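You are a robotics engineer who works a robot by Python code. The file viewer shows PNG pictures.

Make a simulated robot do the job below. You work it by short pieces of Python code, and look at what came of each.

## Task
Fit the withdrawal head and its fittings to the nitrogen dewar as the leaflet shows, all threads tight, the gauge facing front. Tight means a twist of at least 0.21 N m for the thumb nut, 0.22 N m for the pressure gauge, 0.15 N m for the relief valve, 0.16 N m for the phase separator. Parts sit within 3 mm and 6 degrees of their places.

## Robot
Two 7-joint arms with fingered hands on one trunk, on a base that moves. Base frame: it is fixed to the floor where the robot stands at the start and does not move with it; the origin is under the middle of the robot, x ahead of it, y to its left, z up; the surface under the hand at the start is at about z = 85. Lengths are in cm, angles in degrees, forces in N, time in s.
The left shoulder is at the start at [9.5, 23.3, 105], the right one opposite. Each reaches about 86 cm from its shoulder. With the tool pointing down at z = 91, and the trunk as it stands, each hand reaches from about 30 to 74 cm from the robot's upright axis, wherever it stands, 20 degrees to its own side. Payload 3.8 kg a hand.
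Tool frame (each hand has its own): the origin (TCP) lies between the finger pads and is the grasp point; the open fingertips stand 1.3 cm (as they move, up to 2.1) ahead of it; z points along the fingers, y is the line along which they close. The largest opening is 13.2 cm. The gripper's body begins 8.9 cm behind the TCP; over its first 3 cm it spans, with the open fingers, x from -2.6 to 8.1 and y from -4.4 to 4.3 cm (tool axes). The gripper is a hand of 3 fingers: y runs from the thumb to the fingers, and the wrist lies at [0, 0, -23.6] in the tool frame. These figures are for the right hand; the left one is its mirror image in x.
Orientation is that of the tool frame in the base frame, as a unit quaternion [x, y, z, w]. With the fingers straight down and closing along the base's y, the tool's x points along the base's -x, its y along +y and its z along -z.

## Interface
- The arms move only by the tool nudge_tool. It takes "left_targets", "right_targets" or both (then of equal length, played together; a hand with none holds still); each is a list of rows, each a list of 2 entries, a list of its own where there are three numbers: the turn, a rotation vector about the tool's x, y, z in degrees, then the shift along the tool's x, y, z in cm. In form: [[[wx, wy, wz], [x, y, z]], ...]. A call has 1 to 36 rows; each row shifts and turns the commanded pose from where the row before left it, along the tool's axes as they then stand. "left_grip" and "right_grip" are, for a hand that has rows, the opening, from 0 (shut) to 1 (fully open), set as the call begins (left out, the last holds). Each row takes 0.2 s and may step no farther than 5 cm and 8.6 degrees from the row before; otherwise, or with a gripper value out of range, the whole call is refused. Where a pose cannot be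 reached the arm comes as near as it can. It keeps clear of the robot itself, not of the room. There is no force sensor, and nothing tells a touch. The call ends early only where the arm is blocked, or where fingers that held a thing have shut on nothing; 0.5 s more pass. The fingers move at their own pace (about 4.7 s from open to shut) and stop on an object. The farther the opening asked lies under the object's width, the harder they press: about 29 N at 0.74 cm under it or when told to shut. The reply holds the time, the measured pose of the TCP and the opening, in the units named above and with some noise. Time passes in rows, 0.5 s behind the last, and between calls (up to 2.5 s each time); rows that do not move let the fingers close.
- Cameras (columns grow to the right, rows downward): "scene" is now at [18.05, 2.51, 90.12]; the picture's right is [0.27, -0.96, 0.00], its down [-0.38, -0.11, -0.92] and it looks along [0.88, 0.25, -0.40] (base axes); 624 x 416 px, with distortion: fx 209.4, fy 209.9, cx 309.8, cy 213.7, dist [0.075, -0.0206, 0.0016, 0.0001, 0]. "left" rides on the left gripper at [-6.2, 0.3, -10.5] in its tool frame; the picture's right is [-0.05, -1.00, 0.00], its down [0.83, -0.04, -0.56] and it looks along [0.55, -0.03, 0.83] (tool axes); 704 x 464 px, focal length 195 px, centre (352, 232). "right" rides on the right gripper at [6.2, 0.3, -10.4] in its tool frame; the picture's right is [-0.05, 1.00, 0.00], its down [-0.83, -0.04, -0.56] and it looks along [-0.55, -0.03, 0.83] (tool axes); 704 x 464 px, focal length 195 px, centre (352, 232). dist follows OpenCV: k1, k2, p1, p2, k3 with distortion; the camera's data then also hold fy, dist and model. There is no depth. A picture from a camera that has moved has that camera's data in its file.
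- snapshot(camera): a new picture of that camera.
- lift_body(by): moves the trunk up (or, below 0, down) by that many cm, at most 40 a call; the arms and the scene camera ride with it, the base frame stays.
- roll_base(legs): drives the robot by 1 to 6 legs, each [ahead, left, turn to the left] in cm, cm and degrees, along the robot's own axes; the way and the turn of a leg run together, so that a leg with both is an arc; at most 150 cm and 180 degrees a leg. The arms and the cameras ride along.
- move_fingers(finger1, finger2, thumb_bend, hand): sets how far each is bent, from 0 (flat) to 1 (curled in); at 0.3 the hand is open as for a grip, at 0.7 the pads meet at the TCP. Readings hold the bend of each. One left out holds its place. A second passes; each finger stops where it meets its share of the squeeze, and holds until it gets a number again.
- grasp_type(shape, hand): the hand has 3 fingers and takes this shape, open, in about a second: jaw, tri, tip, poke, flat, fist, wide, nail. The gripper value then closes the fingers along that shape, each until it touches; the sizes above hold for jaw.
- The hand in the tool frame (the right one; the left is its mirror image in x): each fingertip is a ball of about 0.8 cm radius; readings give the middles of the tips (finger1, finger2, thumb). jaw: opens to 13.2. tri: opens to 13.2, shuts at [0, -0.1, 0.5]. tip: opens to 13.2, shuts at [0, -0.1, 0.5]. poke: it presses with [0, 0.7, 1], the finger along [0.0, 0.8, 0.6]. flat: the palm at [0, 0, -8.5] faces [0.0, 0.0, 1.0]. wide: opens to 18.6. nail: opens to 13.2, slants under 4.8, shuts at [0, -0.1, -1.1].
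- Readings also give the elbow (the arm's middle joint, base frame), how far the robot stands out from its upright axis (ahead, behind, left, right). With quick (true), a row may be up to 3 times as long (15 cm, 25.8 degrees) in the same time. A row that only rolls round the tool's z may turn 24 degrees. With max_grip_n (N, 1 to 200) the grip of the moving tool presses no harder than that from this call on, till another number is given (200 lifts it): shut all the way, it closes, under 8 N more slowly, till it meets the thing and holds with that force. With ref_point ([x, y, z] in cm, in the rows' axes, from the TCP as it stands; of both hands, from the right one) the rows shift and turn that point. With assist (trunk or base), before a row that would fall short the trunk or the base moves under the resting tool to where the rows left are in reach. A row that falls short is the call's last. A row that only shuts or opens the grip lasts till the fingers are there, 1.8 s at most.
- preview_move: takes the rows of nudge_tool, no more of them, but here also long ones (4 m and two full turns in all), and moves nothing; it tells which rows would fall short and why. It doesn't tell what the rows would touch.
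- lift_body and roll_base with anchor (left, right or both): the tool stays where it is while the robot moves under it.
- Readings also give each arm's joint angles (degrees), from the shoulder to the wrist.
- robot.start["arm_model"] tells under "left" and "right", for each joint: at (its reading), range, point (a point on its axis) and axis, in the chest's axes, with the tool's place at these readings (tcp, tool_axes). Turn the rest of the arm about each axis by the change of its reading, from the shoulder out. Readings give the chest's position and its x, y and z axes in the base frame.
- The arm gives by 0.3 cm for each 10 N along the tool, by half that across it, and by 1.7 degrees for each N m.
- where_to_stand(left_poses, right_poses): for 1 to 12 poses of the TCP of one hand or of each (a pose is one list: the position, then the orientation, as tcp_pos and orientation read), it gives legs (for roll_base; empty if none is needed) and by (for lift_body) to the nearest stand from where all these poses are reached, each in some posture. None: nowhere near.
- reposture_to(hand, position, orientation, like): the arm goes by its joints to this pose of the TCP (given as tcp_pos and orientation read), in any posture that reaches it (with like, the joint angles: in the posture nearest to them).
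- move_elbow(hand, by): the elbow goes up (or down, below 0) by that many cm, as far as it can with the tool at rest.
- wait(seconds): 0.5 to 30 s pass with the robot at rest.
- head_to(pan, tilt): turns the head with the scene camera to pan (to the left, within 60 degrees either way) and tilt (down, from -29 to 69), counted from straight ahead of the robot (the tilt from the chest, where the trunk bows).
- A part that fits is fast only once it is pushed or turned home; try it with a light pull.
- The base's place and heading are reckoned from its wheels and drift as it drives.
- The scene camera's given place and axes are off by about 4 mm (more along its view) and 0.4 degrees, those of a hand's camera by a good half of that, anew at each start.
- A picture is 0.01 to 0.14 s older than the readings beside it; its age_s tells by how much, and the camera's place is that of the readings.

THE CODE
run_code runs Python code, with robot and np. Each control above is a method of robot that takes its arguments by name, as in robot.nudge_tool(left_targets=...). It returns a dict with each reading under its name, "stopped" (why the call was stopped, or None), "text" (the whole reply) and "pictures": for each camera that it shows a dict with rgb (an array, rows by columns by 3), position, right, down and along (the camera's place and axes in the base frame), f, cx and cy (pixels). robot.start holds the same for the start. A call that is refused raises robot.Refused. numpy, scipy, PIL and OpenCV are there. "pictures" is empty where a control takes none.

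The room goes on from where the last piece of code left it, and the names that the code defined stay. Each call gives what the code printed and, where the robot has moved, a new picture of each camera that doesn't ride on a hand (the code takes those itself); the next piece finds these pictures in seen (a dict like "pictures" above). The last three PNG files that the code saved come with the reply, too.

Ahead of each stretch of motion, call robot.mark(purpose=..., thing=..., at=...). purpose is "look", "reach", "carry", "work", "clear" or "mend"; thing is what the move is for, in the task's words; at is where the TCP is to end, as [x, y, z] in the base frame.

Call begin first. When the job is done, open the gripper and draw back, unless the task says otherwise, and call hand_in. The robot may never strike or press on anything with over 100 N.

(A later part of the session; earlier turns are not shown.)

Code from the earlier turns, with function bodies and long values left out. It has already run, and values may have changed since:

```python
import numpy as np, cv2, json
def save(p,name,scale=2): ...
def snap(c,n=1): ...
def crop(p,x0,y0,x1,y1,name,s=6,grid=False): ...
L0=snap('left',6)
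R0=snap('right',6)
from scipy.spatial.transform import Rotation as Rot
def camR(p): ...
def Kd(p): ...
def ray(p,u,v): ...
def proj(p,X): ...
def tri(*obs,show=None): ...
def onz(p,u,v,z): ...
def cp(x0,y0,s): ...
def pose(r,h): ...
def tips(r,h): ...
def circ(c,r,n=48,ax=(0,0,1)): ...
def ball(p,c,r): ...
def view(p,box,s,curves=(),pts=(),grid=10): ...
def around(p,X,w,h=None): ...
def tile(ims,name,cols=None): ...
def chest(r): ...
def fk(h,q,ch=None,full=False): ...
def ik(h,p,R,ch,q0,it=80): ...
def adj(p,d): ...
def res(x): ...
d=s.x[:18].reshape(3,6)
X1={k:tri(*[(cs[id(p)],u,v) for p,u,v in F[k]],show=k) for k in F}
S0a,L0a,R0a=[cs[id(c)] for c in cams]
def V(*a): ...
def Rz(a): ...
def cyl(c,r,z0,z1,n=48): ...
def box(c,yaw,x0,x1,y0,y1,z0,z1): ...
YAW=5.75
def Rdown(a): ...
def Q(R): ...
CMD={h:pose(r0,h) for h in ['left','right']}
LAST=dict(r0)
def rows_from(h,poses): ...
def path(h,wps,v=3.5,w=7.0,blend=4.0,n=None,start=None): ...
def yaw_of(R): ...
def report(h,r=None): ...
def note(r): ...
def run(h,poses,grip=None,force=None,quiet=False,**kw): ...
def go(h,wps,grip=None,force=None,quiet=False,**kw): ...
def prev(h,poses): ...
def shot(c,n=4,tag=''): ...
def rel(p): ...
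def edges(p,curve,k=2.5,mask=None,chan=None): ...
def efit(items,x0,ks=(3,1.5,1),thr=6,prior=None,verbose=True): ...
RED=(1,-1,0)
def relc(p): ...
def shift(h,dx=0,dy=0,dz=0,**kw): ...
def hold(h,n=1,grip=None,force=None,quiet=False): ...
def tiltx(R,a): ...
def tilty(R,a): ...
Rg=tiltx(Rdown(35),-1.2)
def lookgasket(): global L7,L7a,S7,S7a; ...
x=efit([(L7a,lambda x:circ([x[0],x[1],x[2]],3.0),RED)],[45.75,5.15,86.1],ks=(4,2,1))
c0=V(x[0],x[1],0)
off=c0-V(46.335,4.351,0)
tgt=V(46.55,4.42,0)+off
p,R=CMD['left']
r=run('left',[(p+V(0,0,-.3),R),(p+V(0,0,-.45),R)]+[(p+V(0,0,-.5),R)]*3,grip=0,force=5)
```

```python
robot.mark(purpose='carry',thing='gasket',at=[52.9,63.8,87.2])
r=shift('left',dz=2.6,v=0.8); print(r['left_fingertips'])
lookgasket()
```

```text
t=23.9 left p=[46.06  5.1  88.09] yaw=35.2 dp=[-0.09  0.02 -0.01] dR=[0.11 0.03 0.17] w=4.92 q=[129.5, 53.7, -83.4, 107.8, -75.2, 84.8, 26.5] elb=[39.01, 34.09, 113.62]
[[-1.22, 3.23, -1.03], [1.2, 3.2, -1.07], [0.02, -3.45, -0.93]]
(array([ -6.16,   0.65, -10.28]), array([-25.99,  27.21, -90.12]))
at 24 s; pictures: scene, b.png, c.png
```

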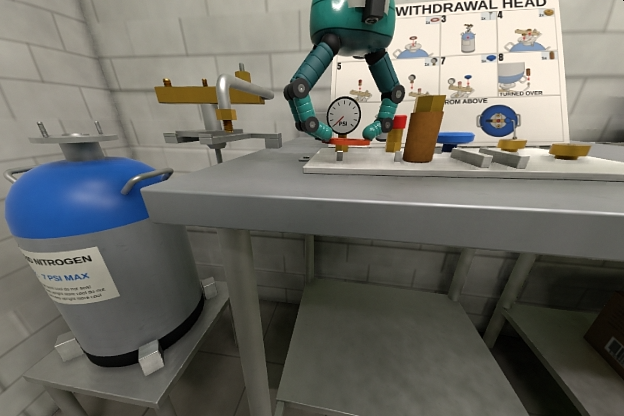

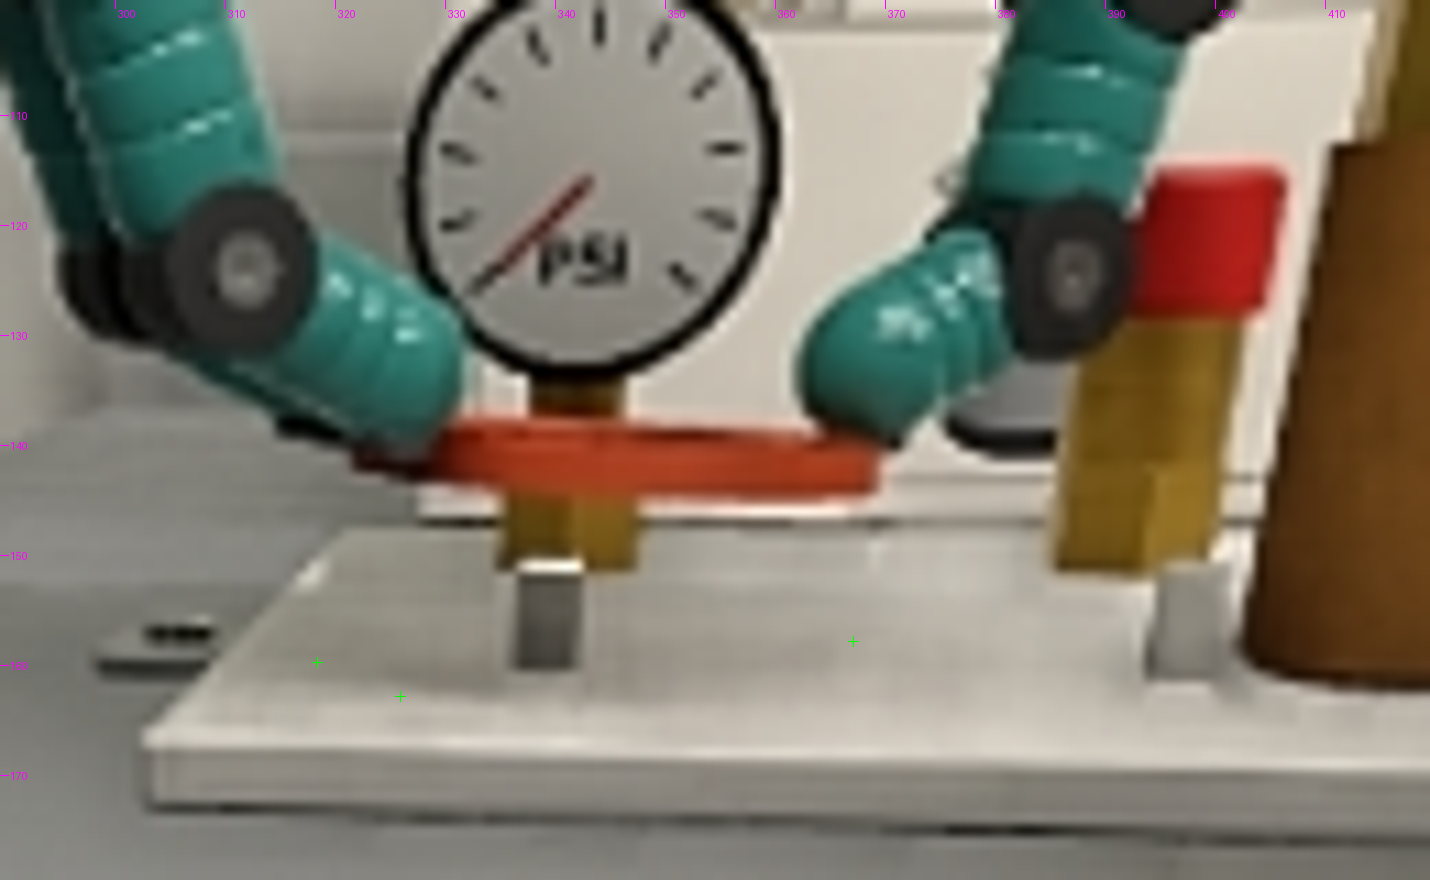

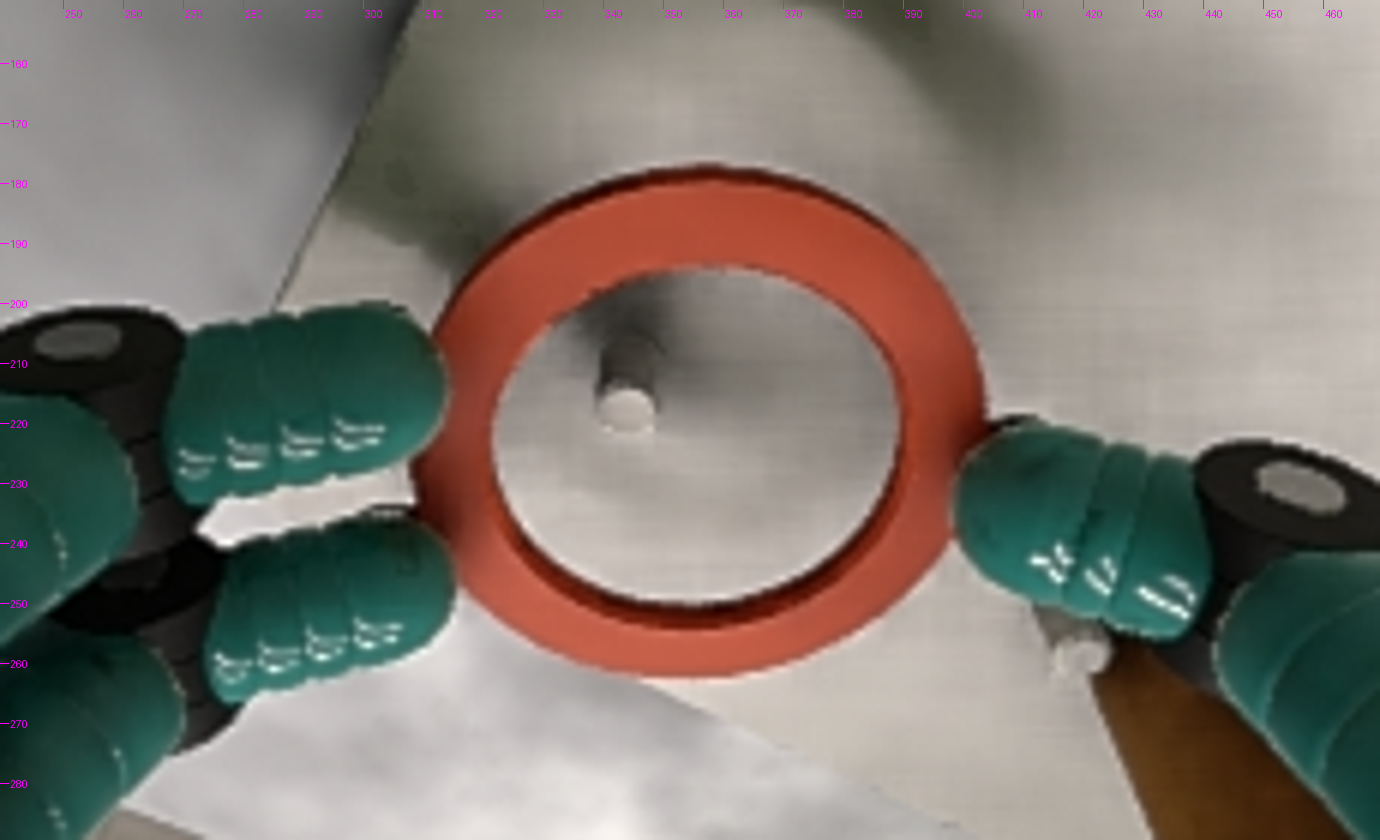

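```python
def toolcam(p,c=None):
    """the same picture with the camera given in the tool frame"""
    c=c or p['cam']; q=dict(p); q['position']=MOUNT[c][0]; q['right'],q['down'],q['along']=MOUNT[c][1].T; return q
MOUNT={'left':(V(-6.2,.42,-10.42),rel(L0)[1]),'right':(V(6.2,.3,-10.4),rel(R0)[1])}
def ringfit(p,x0=(0,0,0,0,0)):
    t=toolcam(p)
    return efit([(t,lambda x:circ(x[:3],3.0,96,(x[3],x[4],1)),RED),(t,lambda x:circ(x[:3],2.2,96,(x[3],x[4],1)),RED)],x0,ks=(4,2,1))
La=L7; xa=ringfit(La)
r=go('left',[([46.15,5.1,91.5],None)],v=1.2); print(r['left_fingertips'])
lookgasket(); xb=ringfit(L7)
view(S7a,(290,70,420,150),11).save('b.png')
dew=(X1['studF_bot']+X1['studB_bot'])/2; print(dew)
x=efit([(L0a,lambda x:circ([x[0],x[1],86.8],x[2],96))],[dew[0],dew[1],6.4],ks=(4,2,1))
view(L0a,(0,80,160,210),8,[circ([x[0],x[1],86.8],x[2])]+cyl(x,2.0,86.8,87.15)+[circ([x[0],x[1],87.15],1.7)]).save('a.png')
```

```text
fit [0.374, -0.188, 0.322, 0.024, 0.044] med 0.19 [39, 67]
t=25.2 left p=[45.98  5.18 91.49] yaw=35.2 dp=[-0.17  0.08 -0.01] dR=[0.11 0.03 0.17] w=4.92 q=[132.7, 54.1, -82.2, 106.1, -71.7, 87.5, 25.4] elb=[38.4, 34.09, 115.31]
[[-1.22, 3.23, -1.03], [1.2, 3.2, -1.07], [0.02, -3.45, -0.93]]
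(array([ -6.25,   0.52, -10.3 ]), array([-25.91,  27.35, -90.27]))
fit [0.297, -0.165, 0.226, -0.007, 0.031] med 0.15 [32, 64]
[52.83 63.84 86.81]
fit [52.802, 63.862, 6.6] med 0.1 [56]
at 25 s; pictures: scene, c.png, b.png, a.png
```

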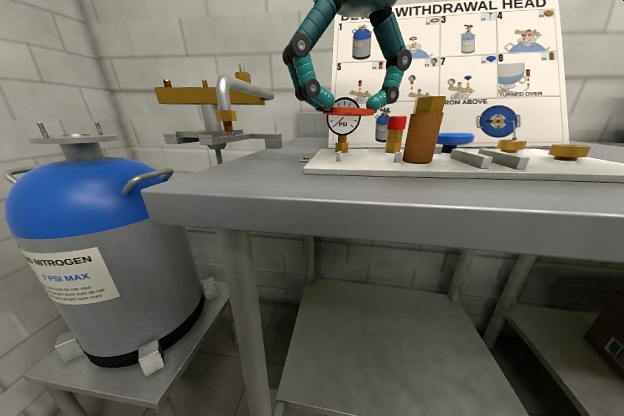

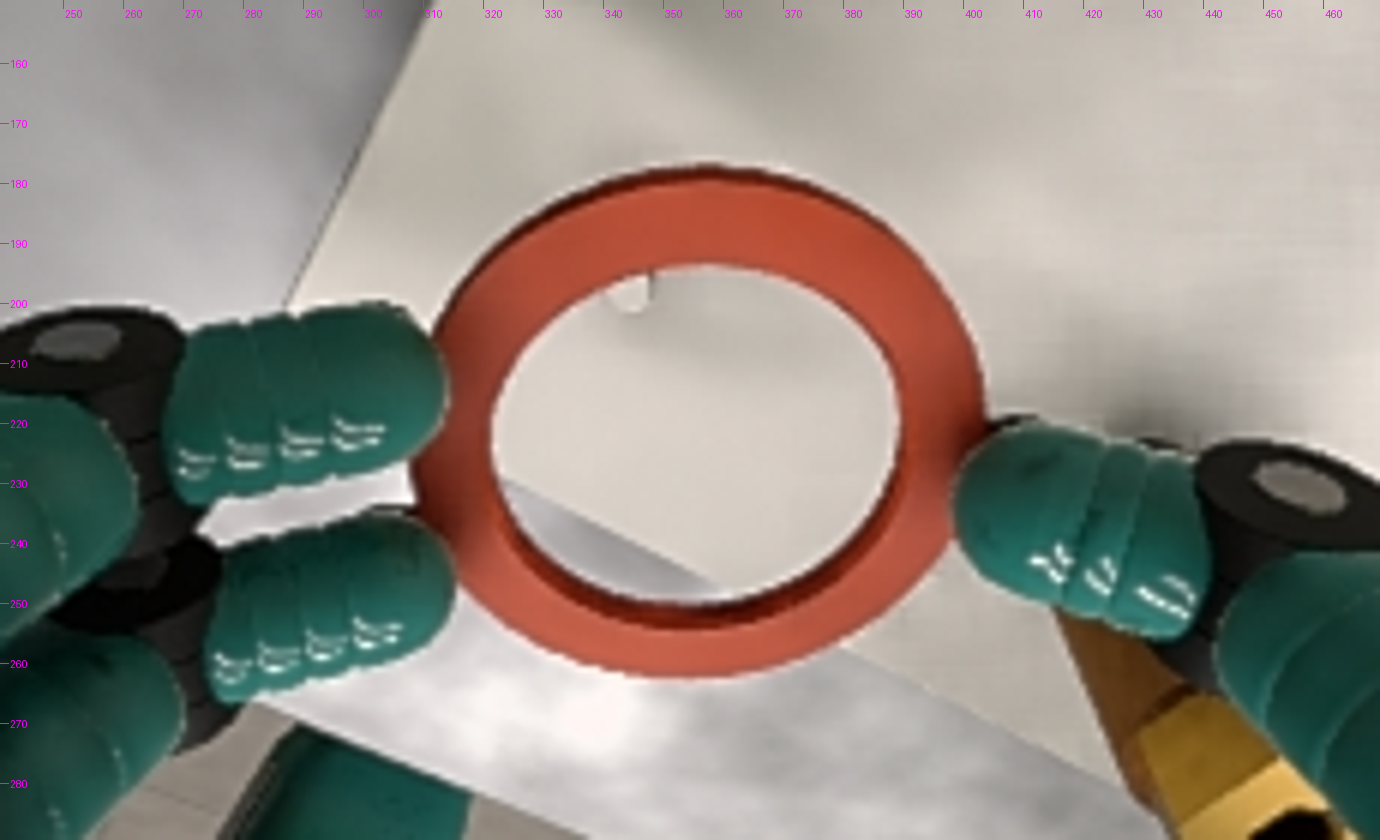

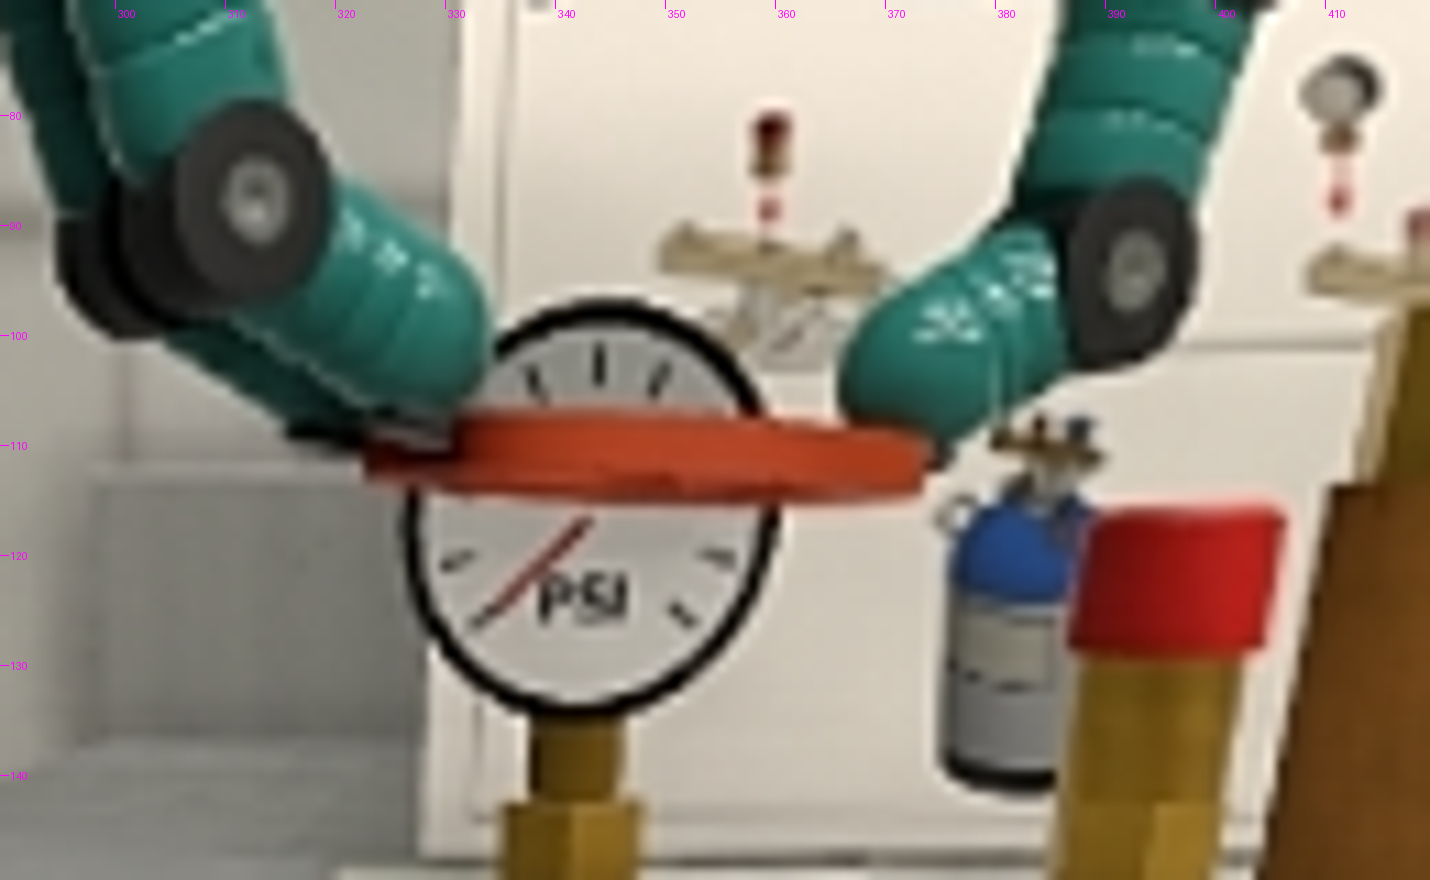

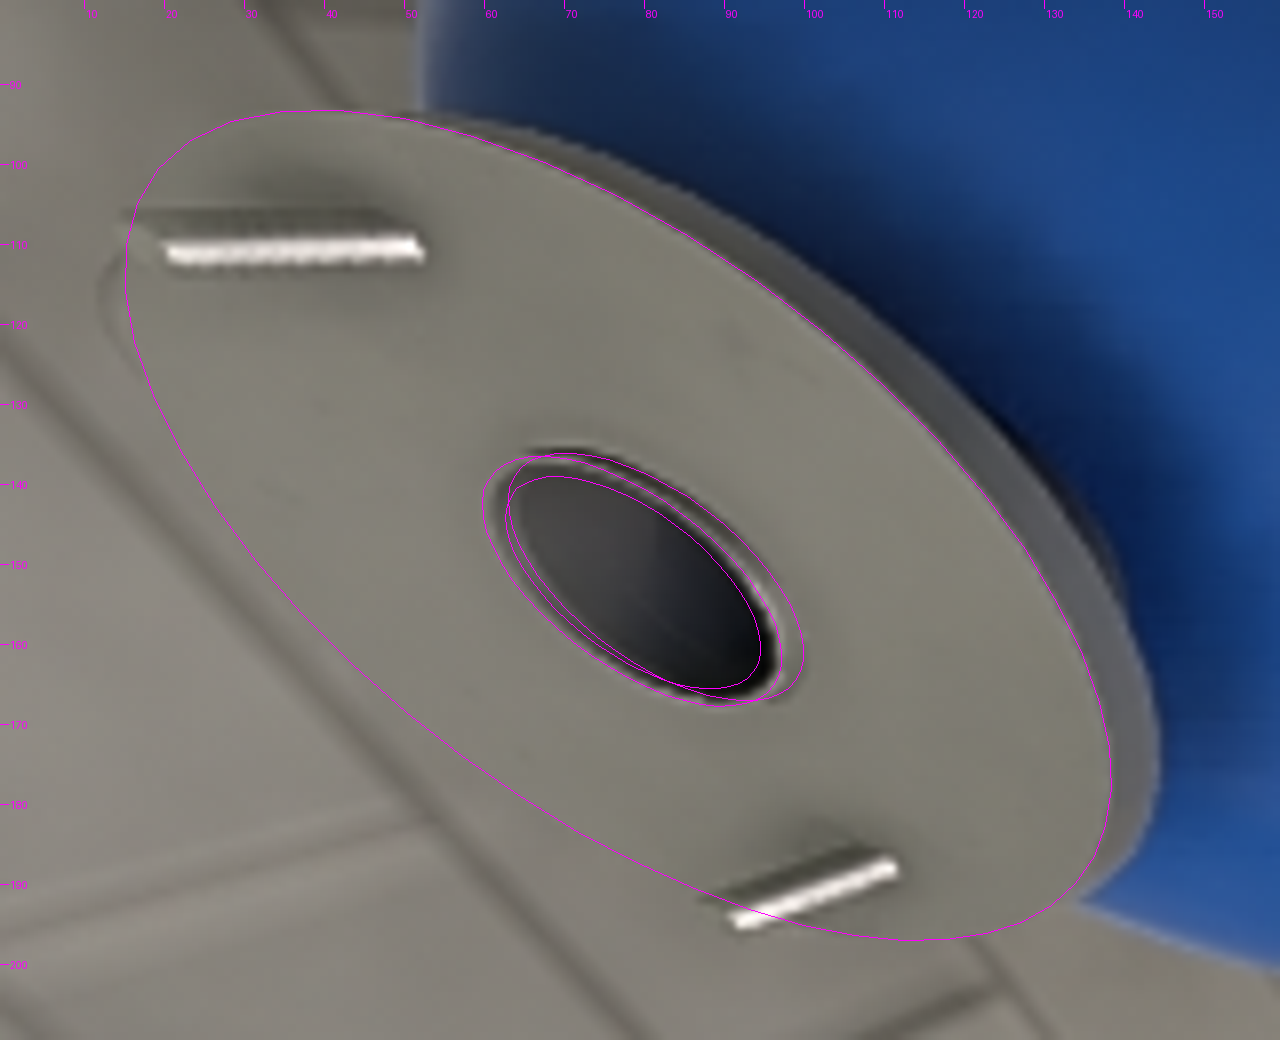

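```python
ps=path('left',[([45.5,5.5,100],Rdown(32)),([46,40,99.5],Rdown(12)),([dew[0],dew[1],96],Rdown(YAW)),([dew[0],dew[1],91],Rdown(YAW))],v=2.6,blend=5)
print(len(ps))
if prev('left',ps):
    r=run('left',ps); print(r['left_fingertips'])
    L8=shot('left'); S8=shot('scene'); L8a=adj(L8,d[1]); S8a=adj(S8,d[0]); print(relc(L8))
    save(L8,'a.png'); view(L8a,(260,110,450,290),7,cyl(dew,2.05,86.8,87.15)).save('b.png'); view(S8a,(0,60,140,180),9).save('c.png')
```

```text
30
every row is in reach
t=31.6 left p=[52.64 63.85 91.09] yaw=6.1 dp=[-0.19  0.01  0.09] dR=[0.1  0.35 0.32] w=4.92 q=[112.4, 89.8, -81.0, 42.5, -79.7, 96.4, -104.9] elb=[26.28, 50.49, 110.65]
[[-1.22, 3.23, -1.03], [1.2, 3.2, -1.07], [0.02, -3.45, -0.93]]
(array([ -6.01,   0.45, -10.27]), array([-26.26,  27.49, -90.35]))
at 32 s; pictures: scene, a.png, b.png, c.png
```

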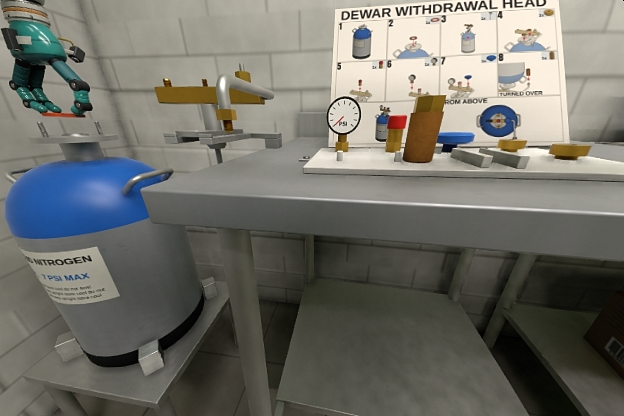

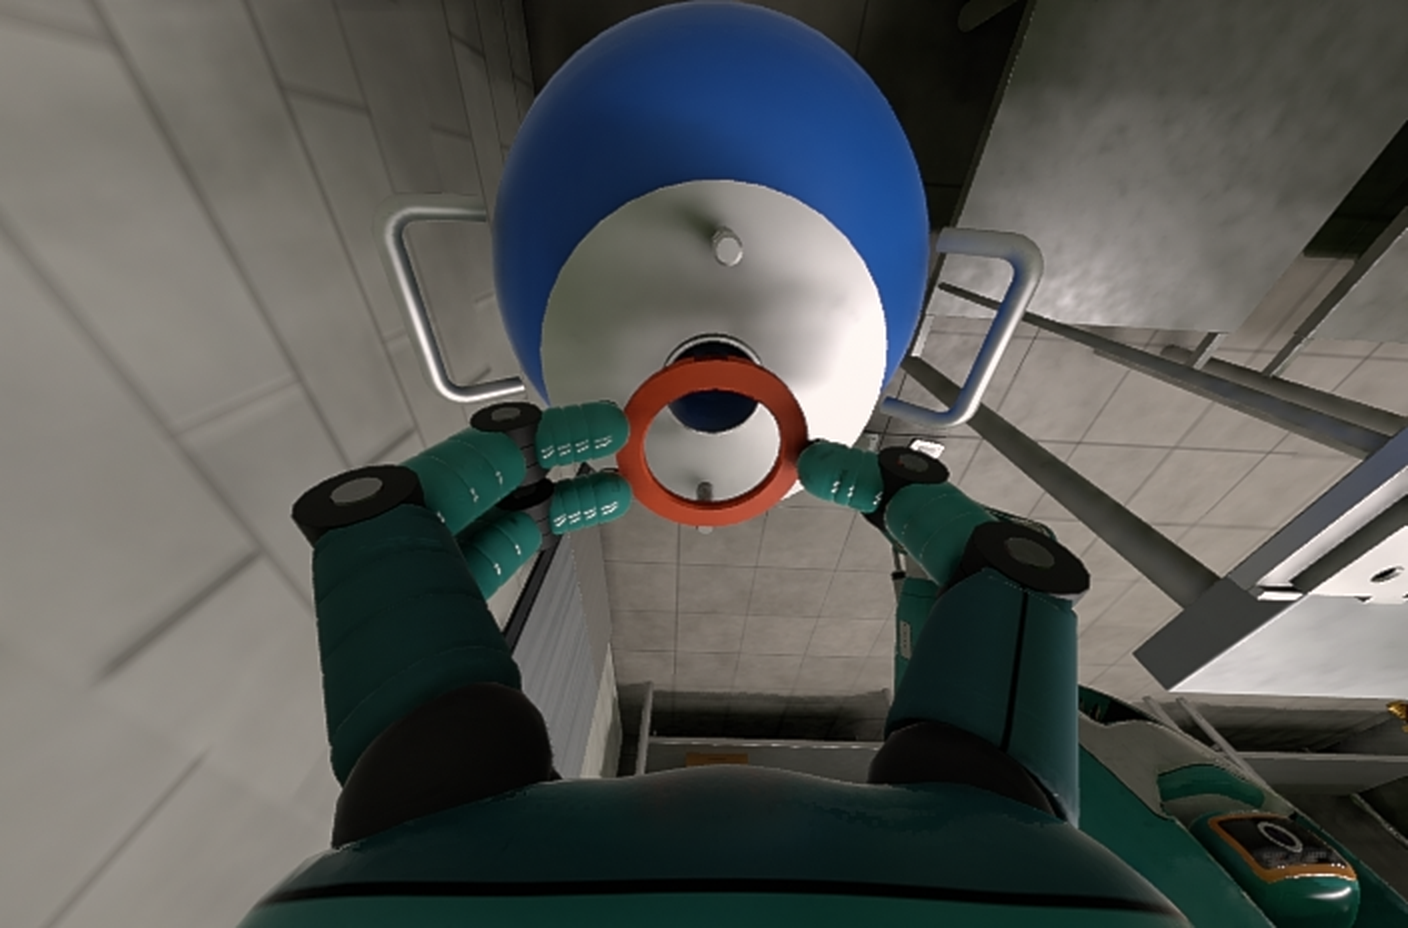

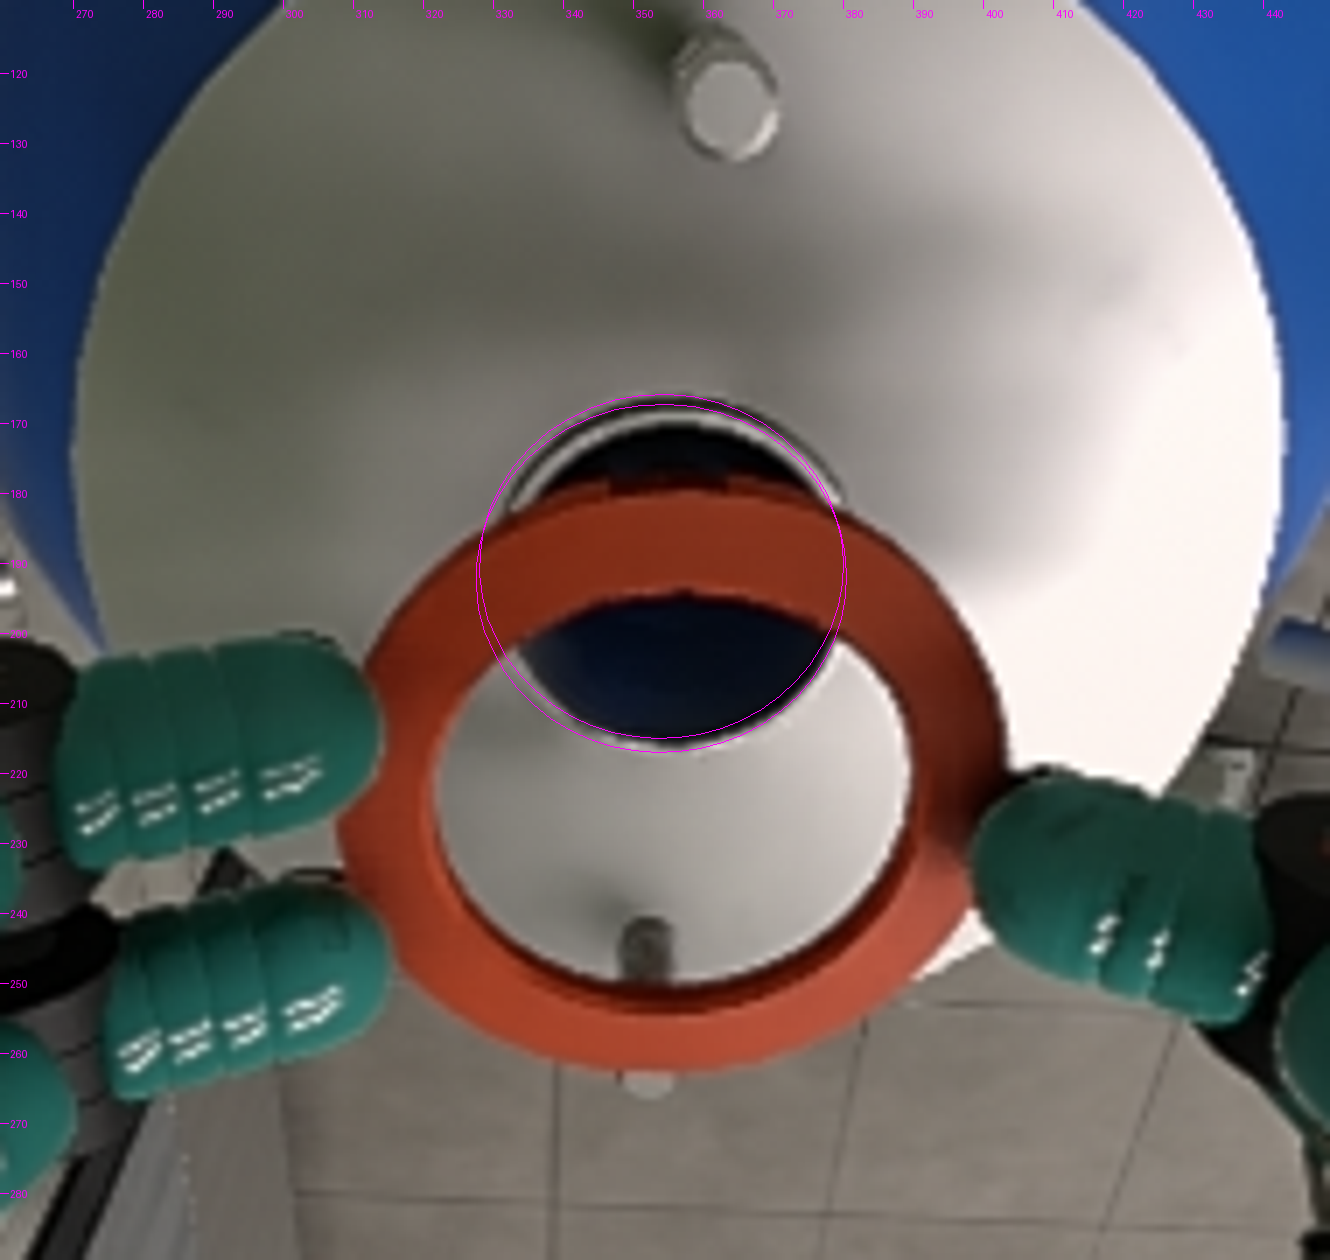

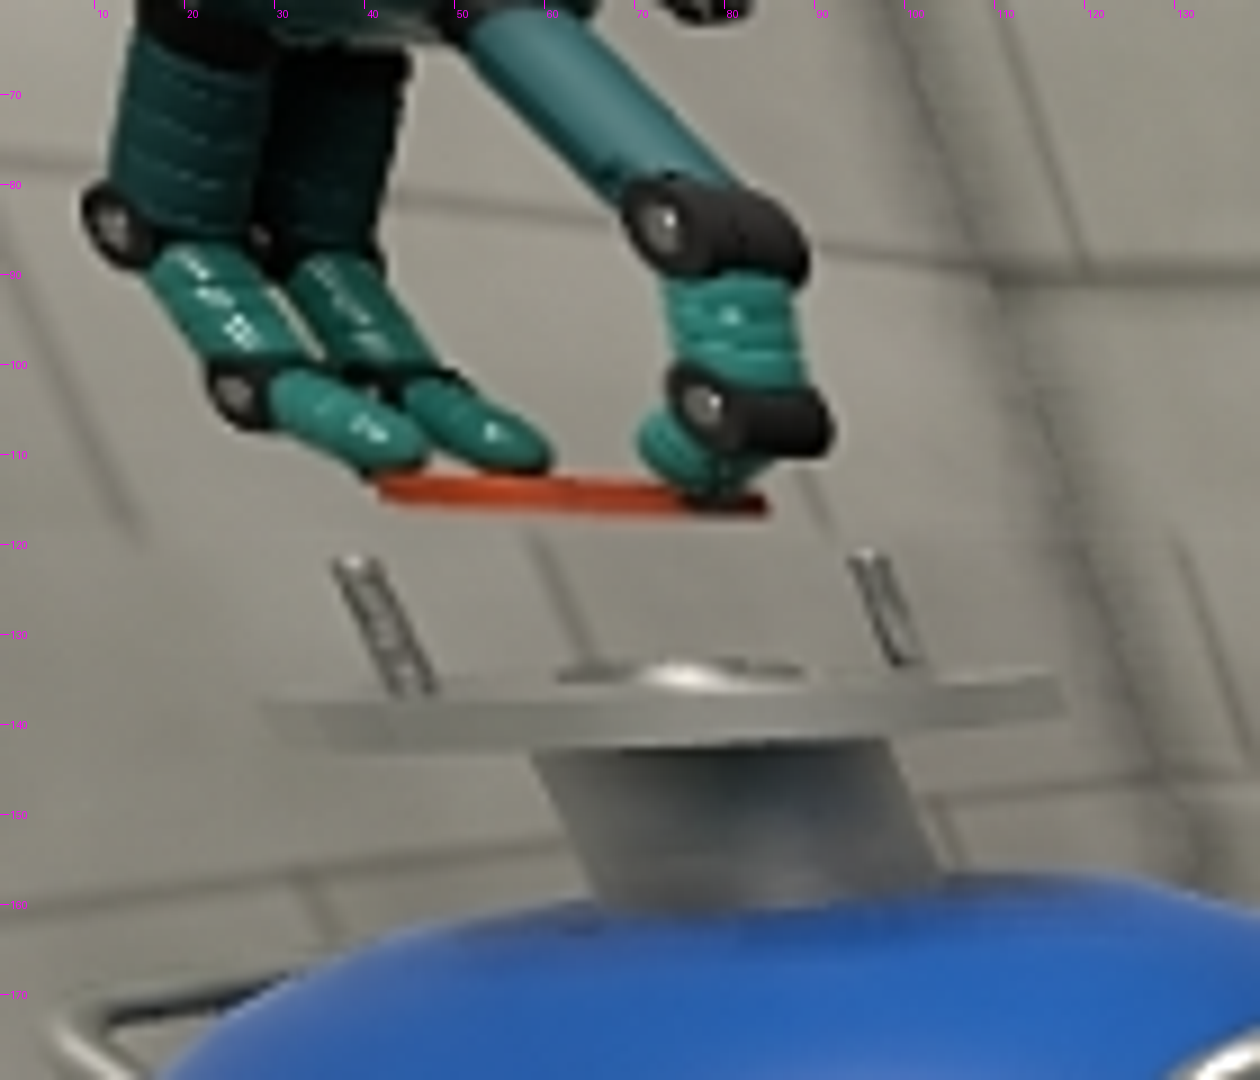

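```python
o,rr=ray(L8a,470,143); t=((V(54.19,30.7)-o[:2])@rr[:2])/(rr[:2]@rr[:2]); print('tube tip',o+t*rr)
xf=efit([(L8a,lambda x:circ(x[:3],x[3],96)),(L0a,lambda x:circ(x[:3],x[3],96))],[52.8,63.8,86.8,6.6],ks=(3,1.5,1))
xf8=efit([(L8a,lambda x:circ([x[0],x[1],xf[2]],x[2],96))],[52.8,63.8,6.6],ks=(3,1.5,1))
def arc(c,r,a0,a1,n=24,ax=None):
    t=np.radians(np.linspace(a0,a1,n)); P=np.c_[r*np.cos(t),r*np.sin(t),0*t]
    if ax is not None: P[:,2]=-(P[:,0]*ax[0]+P[:,1]*ax[1])
    return np.array(c,float)+P
def ringworld(p,x0,a):
    # a: azimuth of the camera as seen from the ring
    top=lambda x:V(*x[:3]); bot=lambda x:V(x[0],x[1],x[2]-.5)
    return efit([(p,lambda x:arc(top(x),3.0,a+105,a+245,ax=x[3:5]),RED),(p,lambda x:arc(top(x),x[5],a-90,a+90,ax=x[3:5]),RED),(p,lambda x:arc(bot(x),x[5],a+120,a+240,ax=x[3:5]),(0,1,0)),(p,lambda x:arc(bot(x),3.0,a-50,a+50,ax=x[3:5]),(0,1,0)),(p,lambda x:arc(top(x),3.0,a-85,a-60,8,ax=x[3:5]),RED)],x0,ks=(3,1.5,1))
xr=ringworld(L8a,[52.5,63.7,90.8,0,0,2.2],6)
print('ring offset to flange',xr[:3]-xf8[:3]*[1,1,0]-[0,0,xf[2]])
view(L8a,(260,110,450,290),7,[arc(xr[:3],3,0,360,60,xr[3:5]),arc(xr[:3],xr[5],0,360,60,xr[3:5]),circ([xf8[0],xf8[1],xf[2]],xf8[2])]+cyl(xf8,2.05,xf[2],xf[2]+.35)).save('b.png')
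view(L8a,(450,110,704,330),5).save('a.png')
```

```text
tube tip [54.   30.73 41.8 ]
fit [52.839, 63.676, 86.958, 6.581] med 0.11 [70, 55]
fit [52.837, 63.677, 6.584] med 0.17 [69]
fit [52.175, 63.602, 90.799, 0.072, -0.058, 2.236] med 0.23 [22, 15, 24, 16, 7]
ring offset to flange [-0.66 -0.08  3.84]
at 32 s; pictures: b.png, a.png
```

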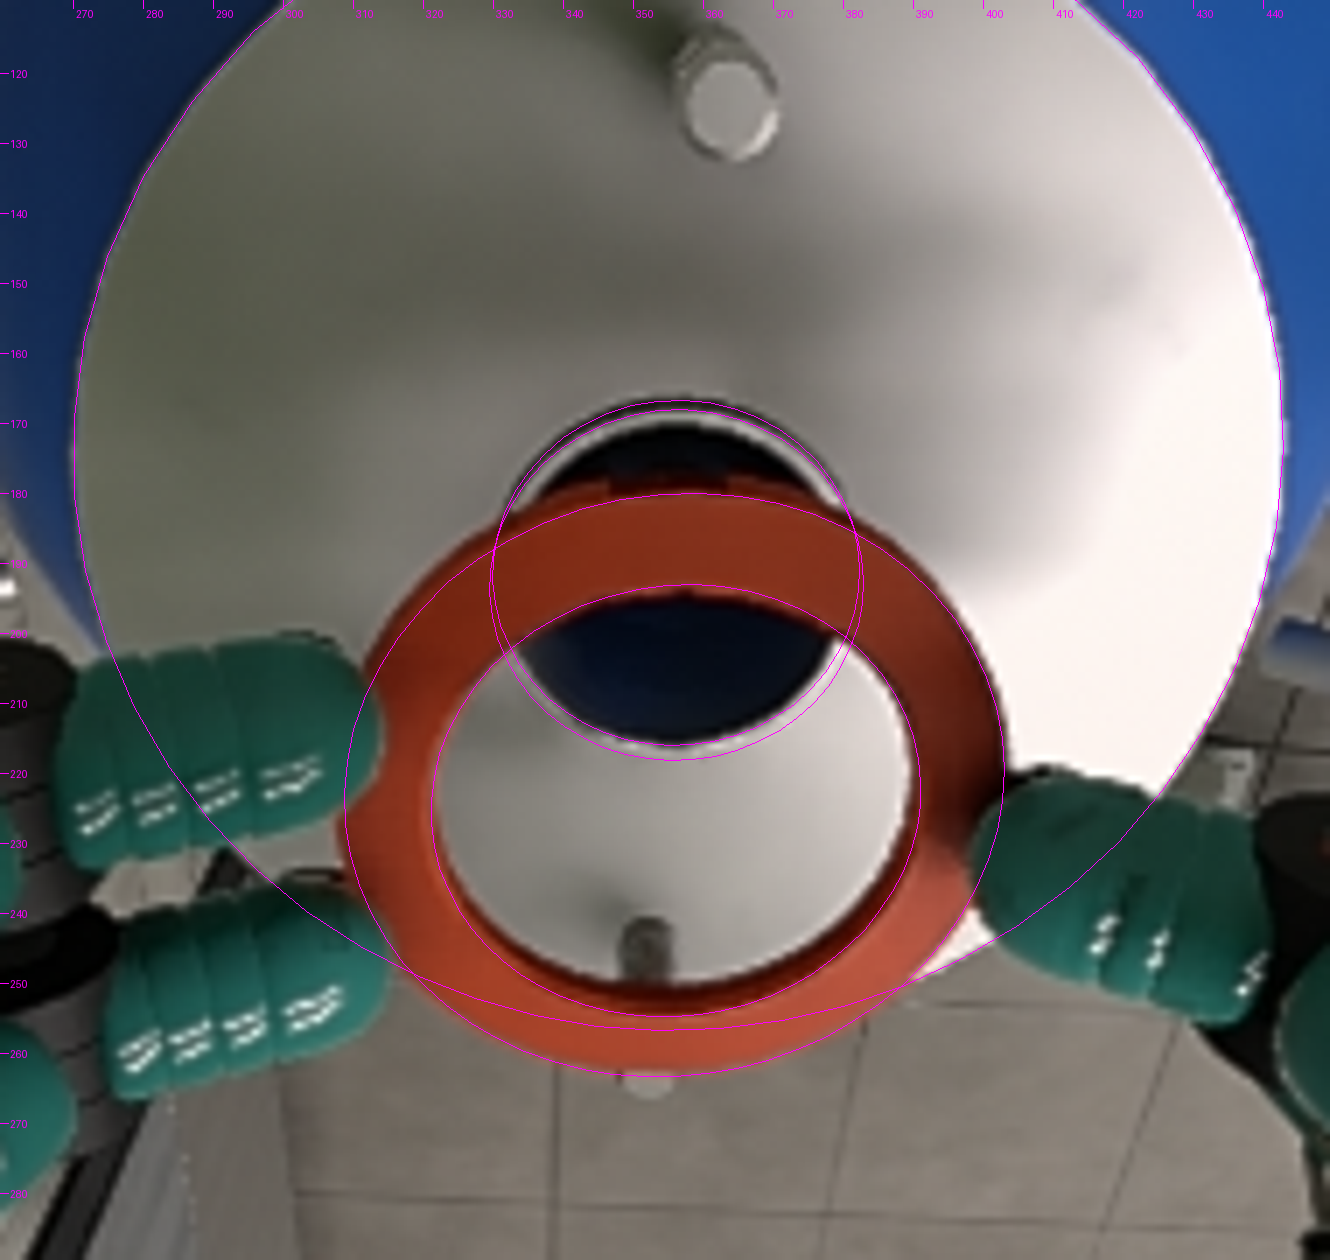

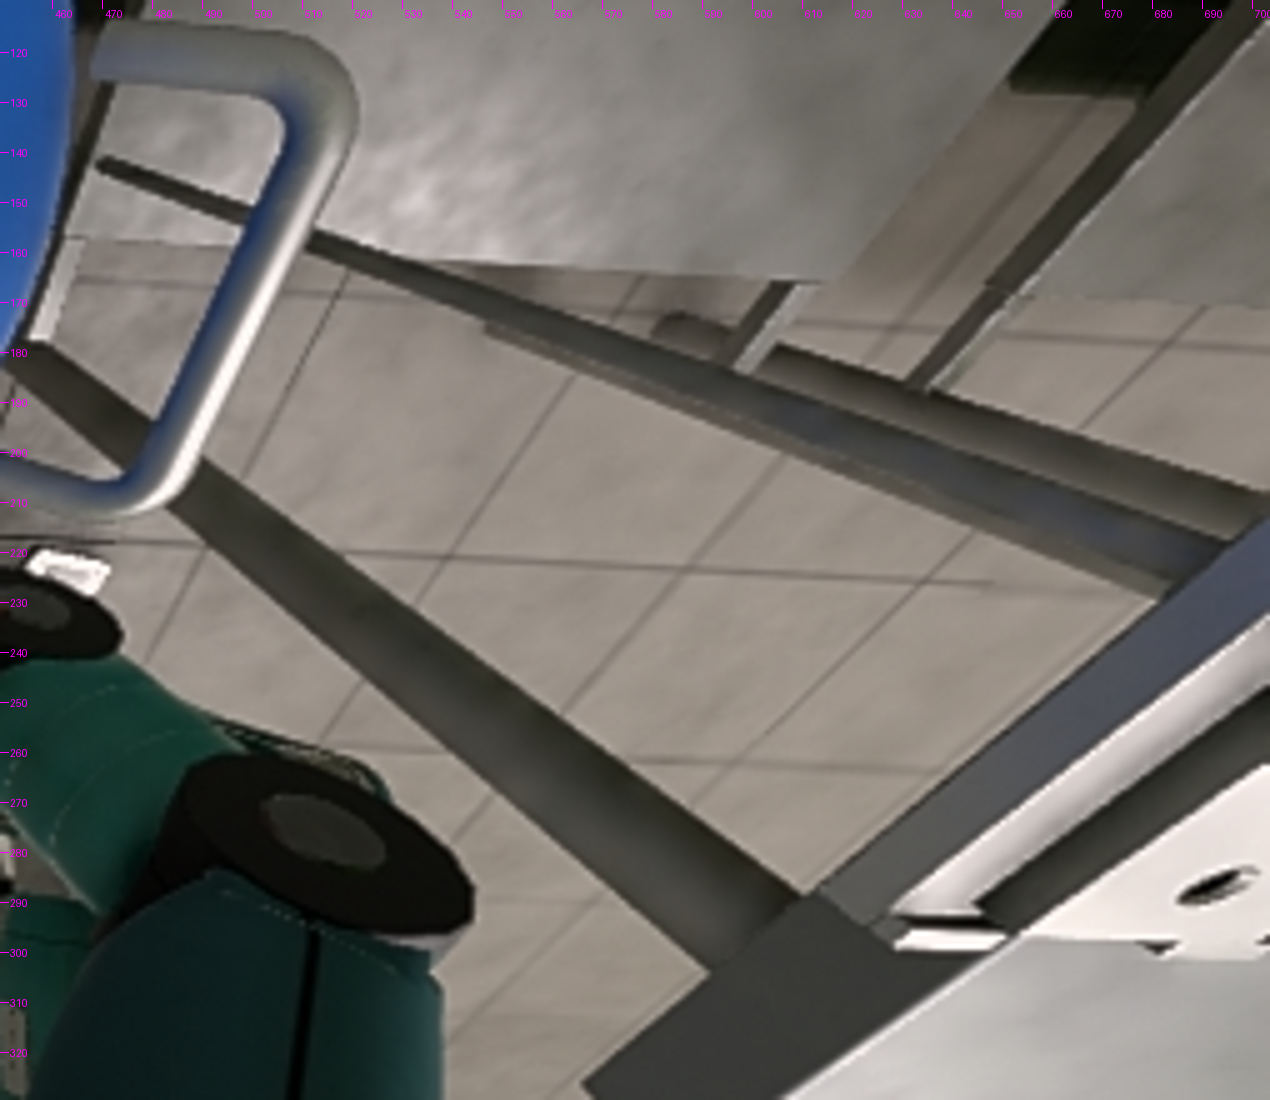

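```python
nrm=V(0.055,-0.05,1); nrm/=np.linalg.norm(nrm); Rc=Rot.from_rotvec(np.cross(nrm,[0,0,1])).as_matrix()
p,R=CMD['left']
r=go('left',[(p+V(.58,.09,-2.75),Rc@R)],v=1.0)
L9=shot('left'); S9=shot('scene'); L9a=adj(L9,d[1]); S9a=adj(S9,d[0]); print(relc(L9))
xf9=efit([(L9a,lambda x:circ(x[:3],6.584,96))],xf[:3],ks=(4,1.5,1))
xr=ringworld(L9a,[52.8,63.7,88.05,0,0,2.2],6); print(xr[:3]-xf9)
view(L9a,(290,160,420,280),10).save('b.png'); view(S9a,(0,80,140,160),9).save('c.png')
```

```text
t=33.0 left p=[53.14 64.05 88.19] yaw=6.3 dp=[-0.27  0.12 -0.06] dR=[0.01 0.14 0.44] w=4.92 q=[106.8, 90.9, -79.6, 43.3, -73.9, 90.9, -106.1] elb=[25.65, 50.98, 110.03]
(array([ -5.95,   0.47, -10.31]), array([-25.97,  27.27, -90.35]))
fit [52.901, 63.648, 86.899] med 0.18 [82]
fit [52.838, 63.803, 88.291, -0.063, 0.011, 2.213] med 0.17 [22, 16, 21, 15, 6]
[-0.06  0.15  1.39]
at 33 s; pictures: scene, b.png, c.png
```

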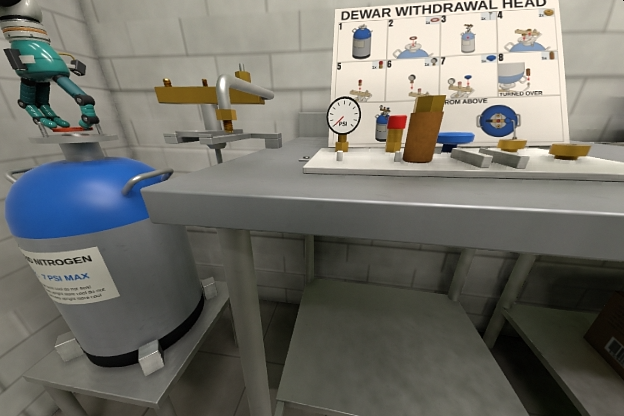

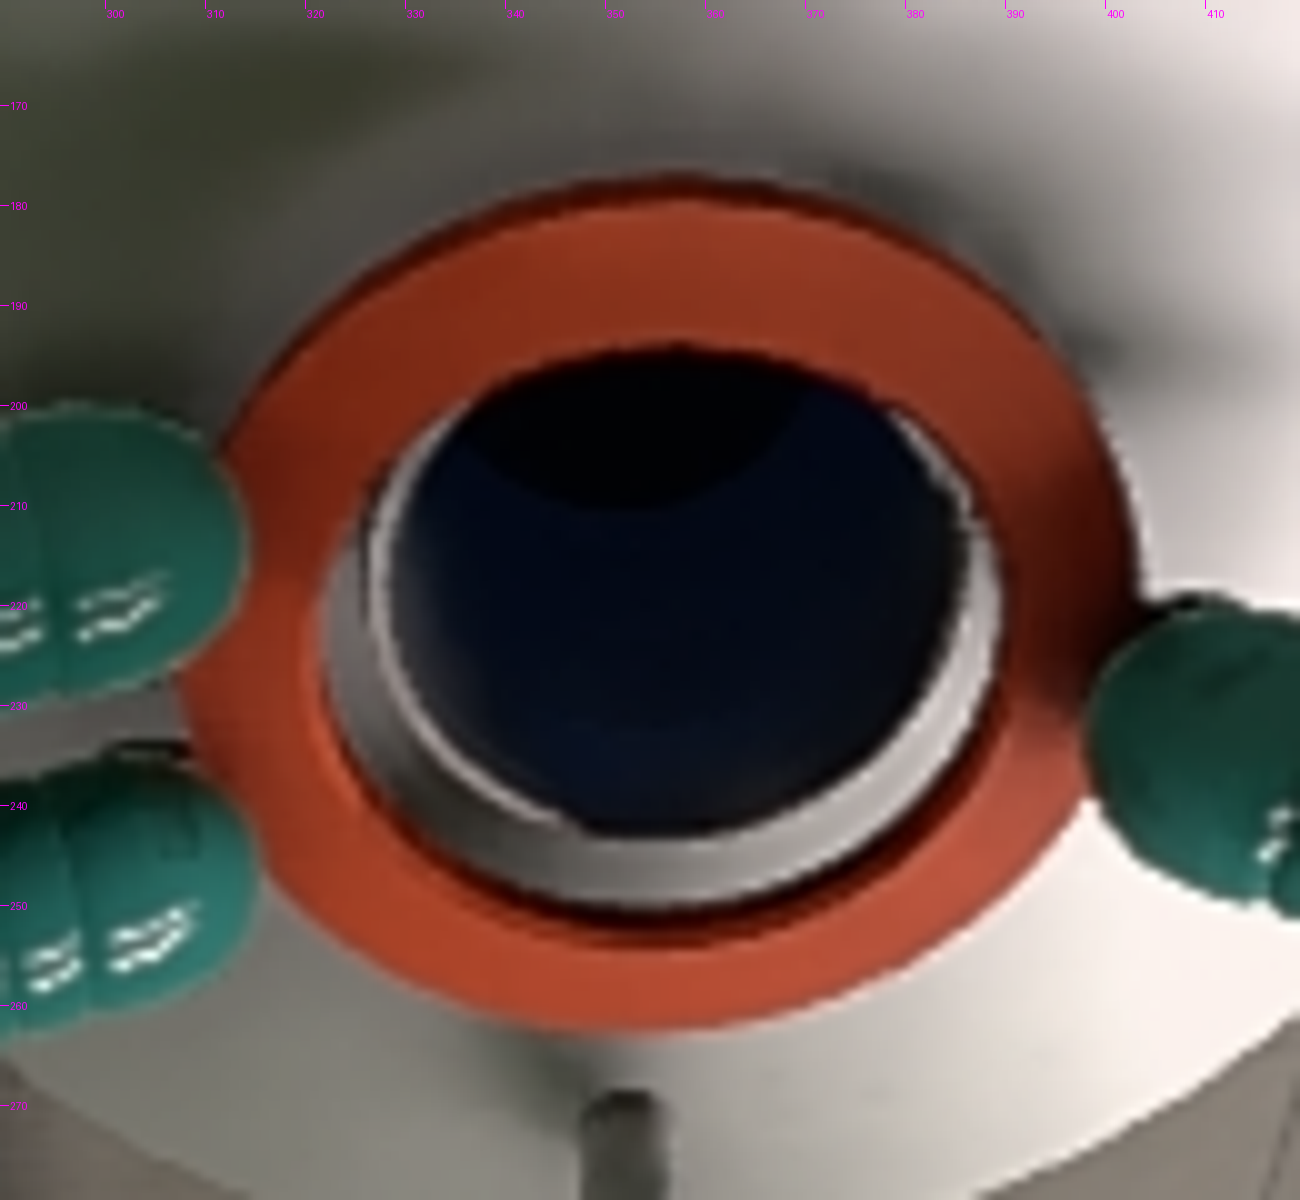

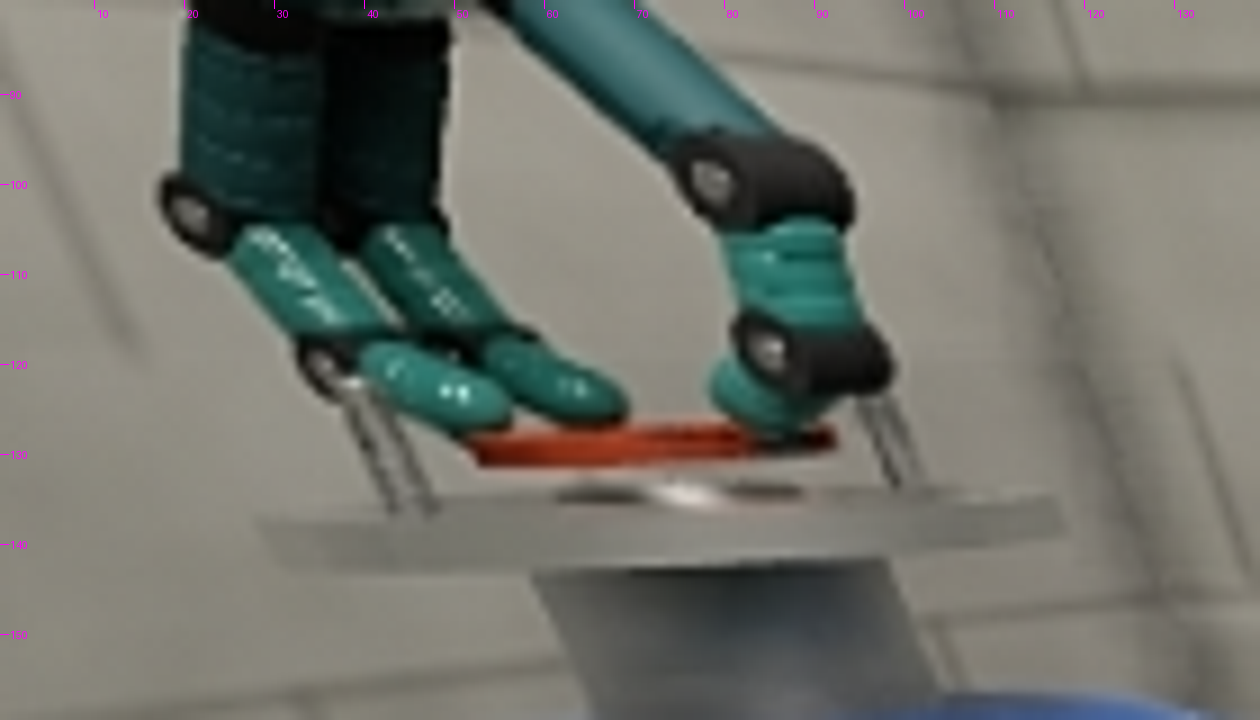

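```python
p,R=CMD['left']
r=go('left',[(p+V(.06,-.1,-.25),R),(p+V(.06,-.1,-.92),R)],v=0.4,blend=.1); print(r['left_fingertips'])
def lookdew():
    global L9,S9,L9a,S9a
    L9=shot('left'); S9=shot('scene'); L9a=adj(L9,d[1]); S9a=adj(S9,d[0]); print(relc(L9))
    view(L9a,(290,160,420,280),10).save('b.png'); view(S9a,(0,80,140,160),9).save('c.png')
lookdew()
```

```text
t=34.0 left p=[53.16 63.81 87.29] yaw=6.3 dp=[-0.31 -0.02 -0.04] dR=[0.01 0.14 0.44] w=4.92 q=[105.5, 91.0, -79.6, 44.1, -73.2, 89.6, -105.8] elb=[25.38, 51.45, 109.45]
[[-1.22, 3.23, -1.03], [1.2, 3.2, -1.07], [0.02, -3.45, -0.93]]
(array([ -5.83,   0.56, -10.49]), array([-25.9 ,  27.35, -90.43]))
at 34 s; pictures: scene, b.png, c.png
```

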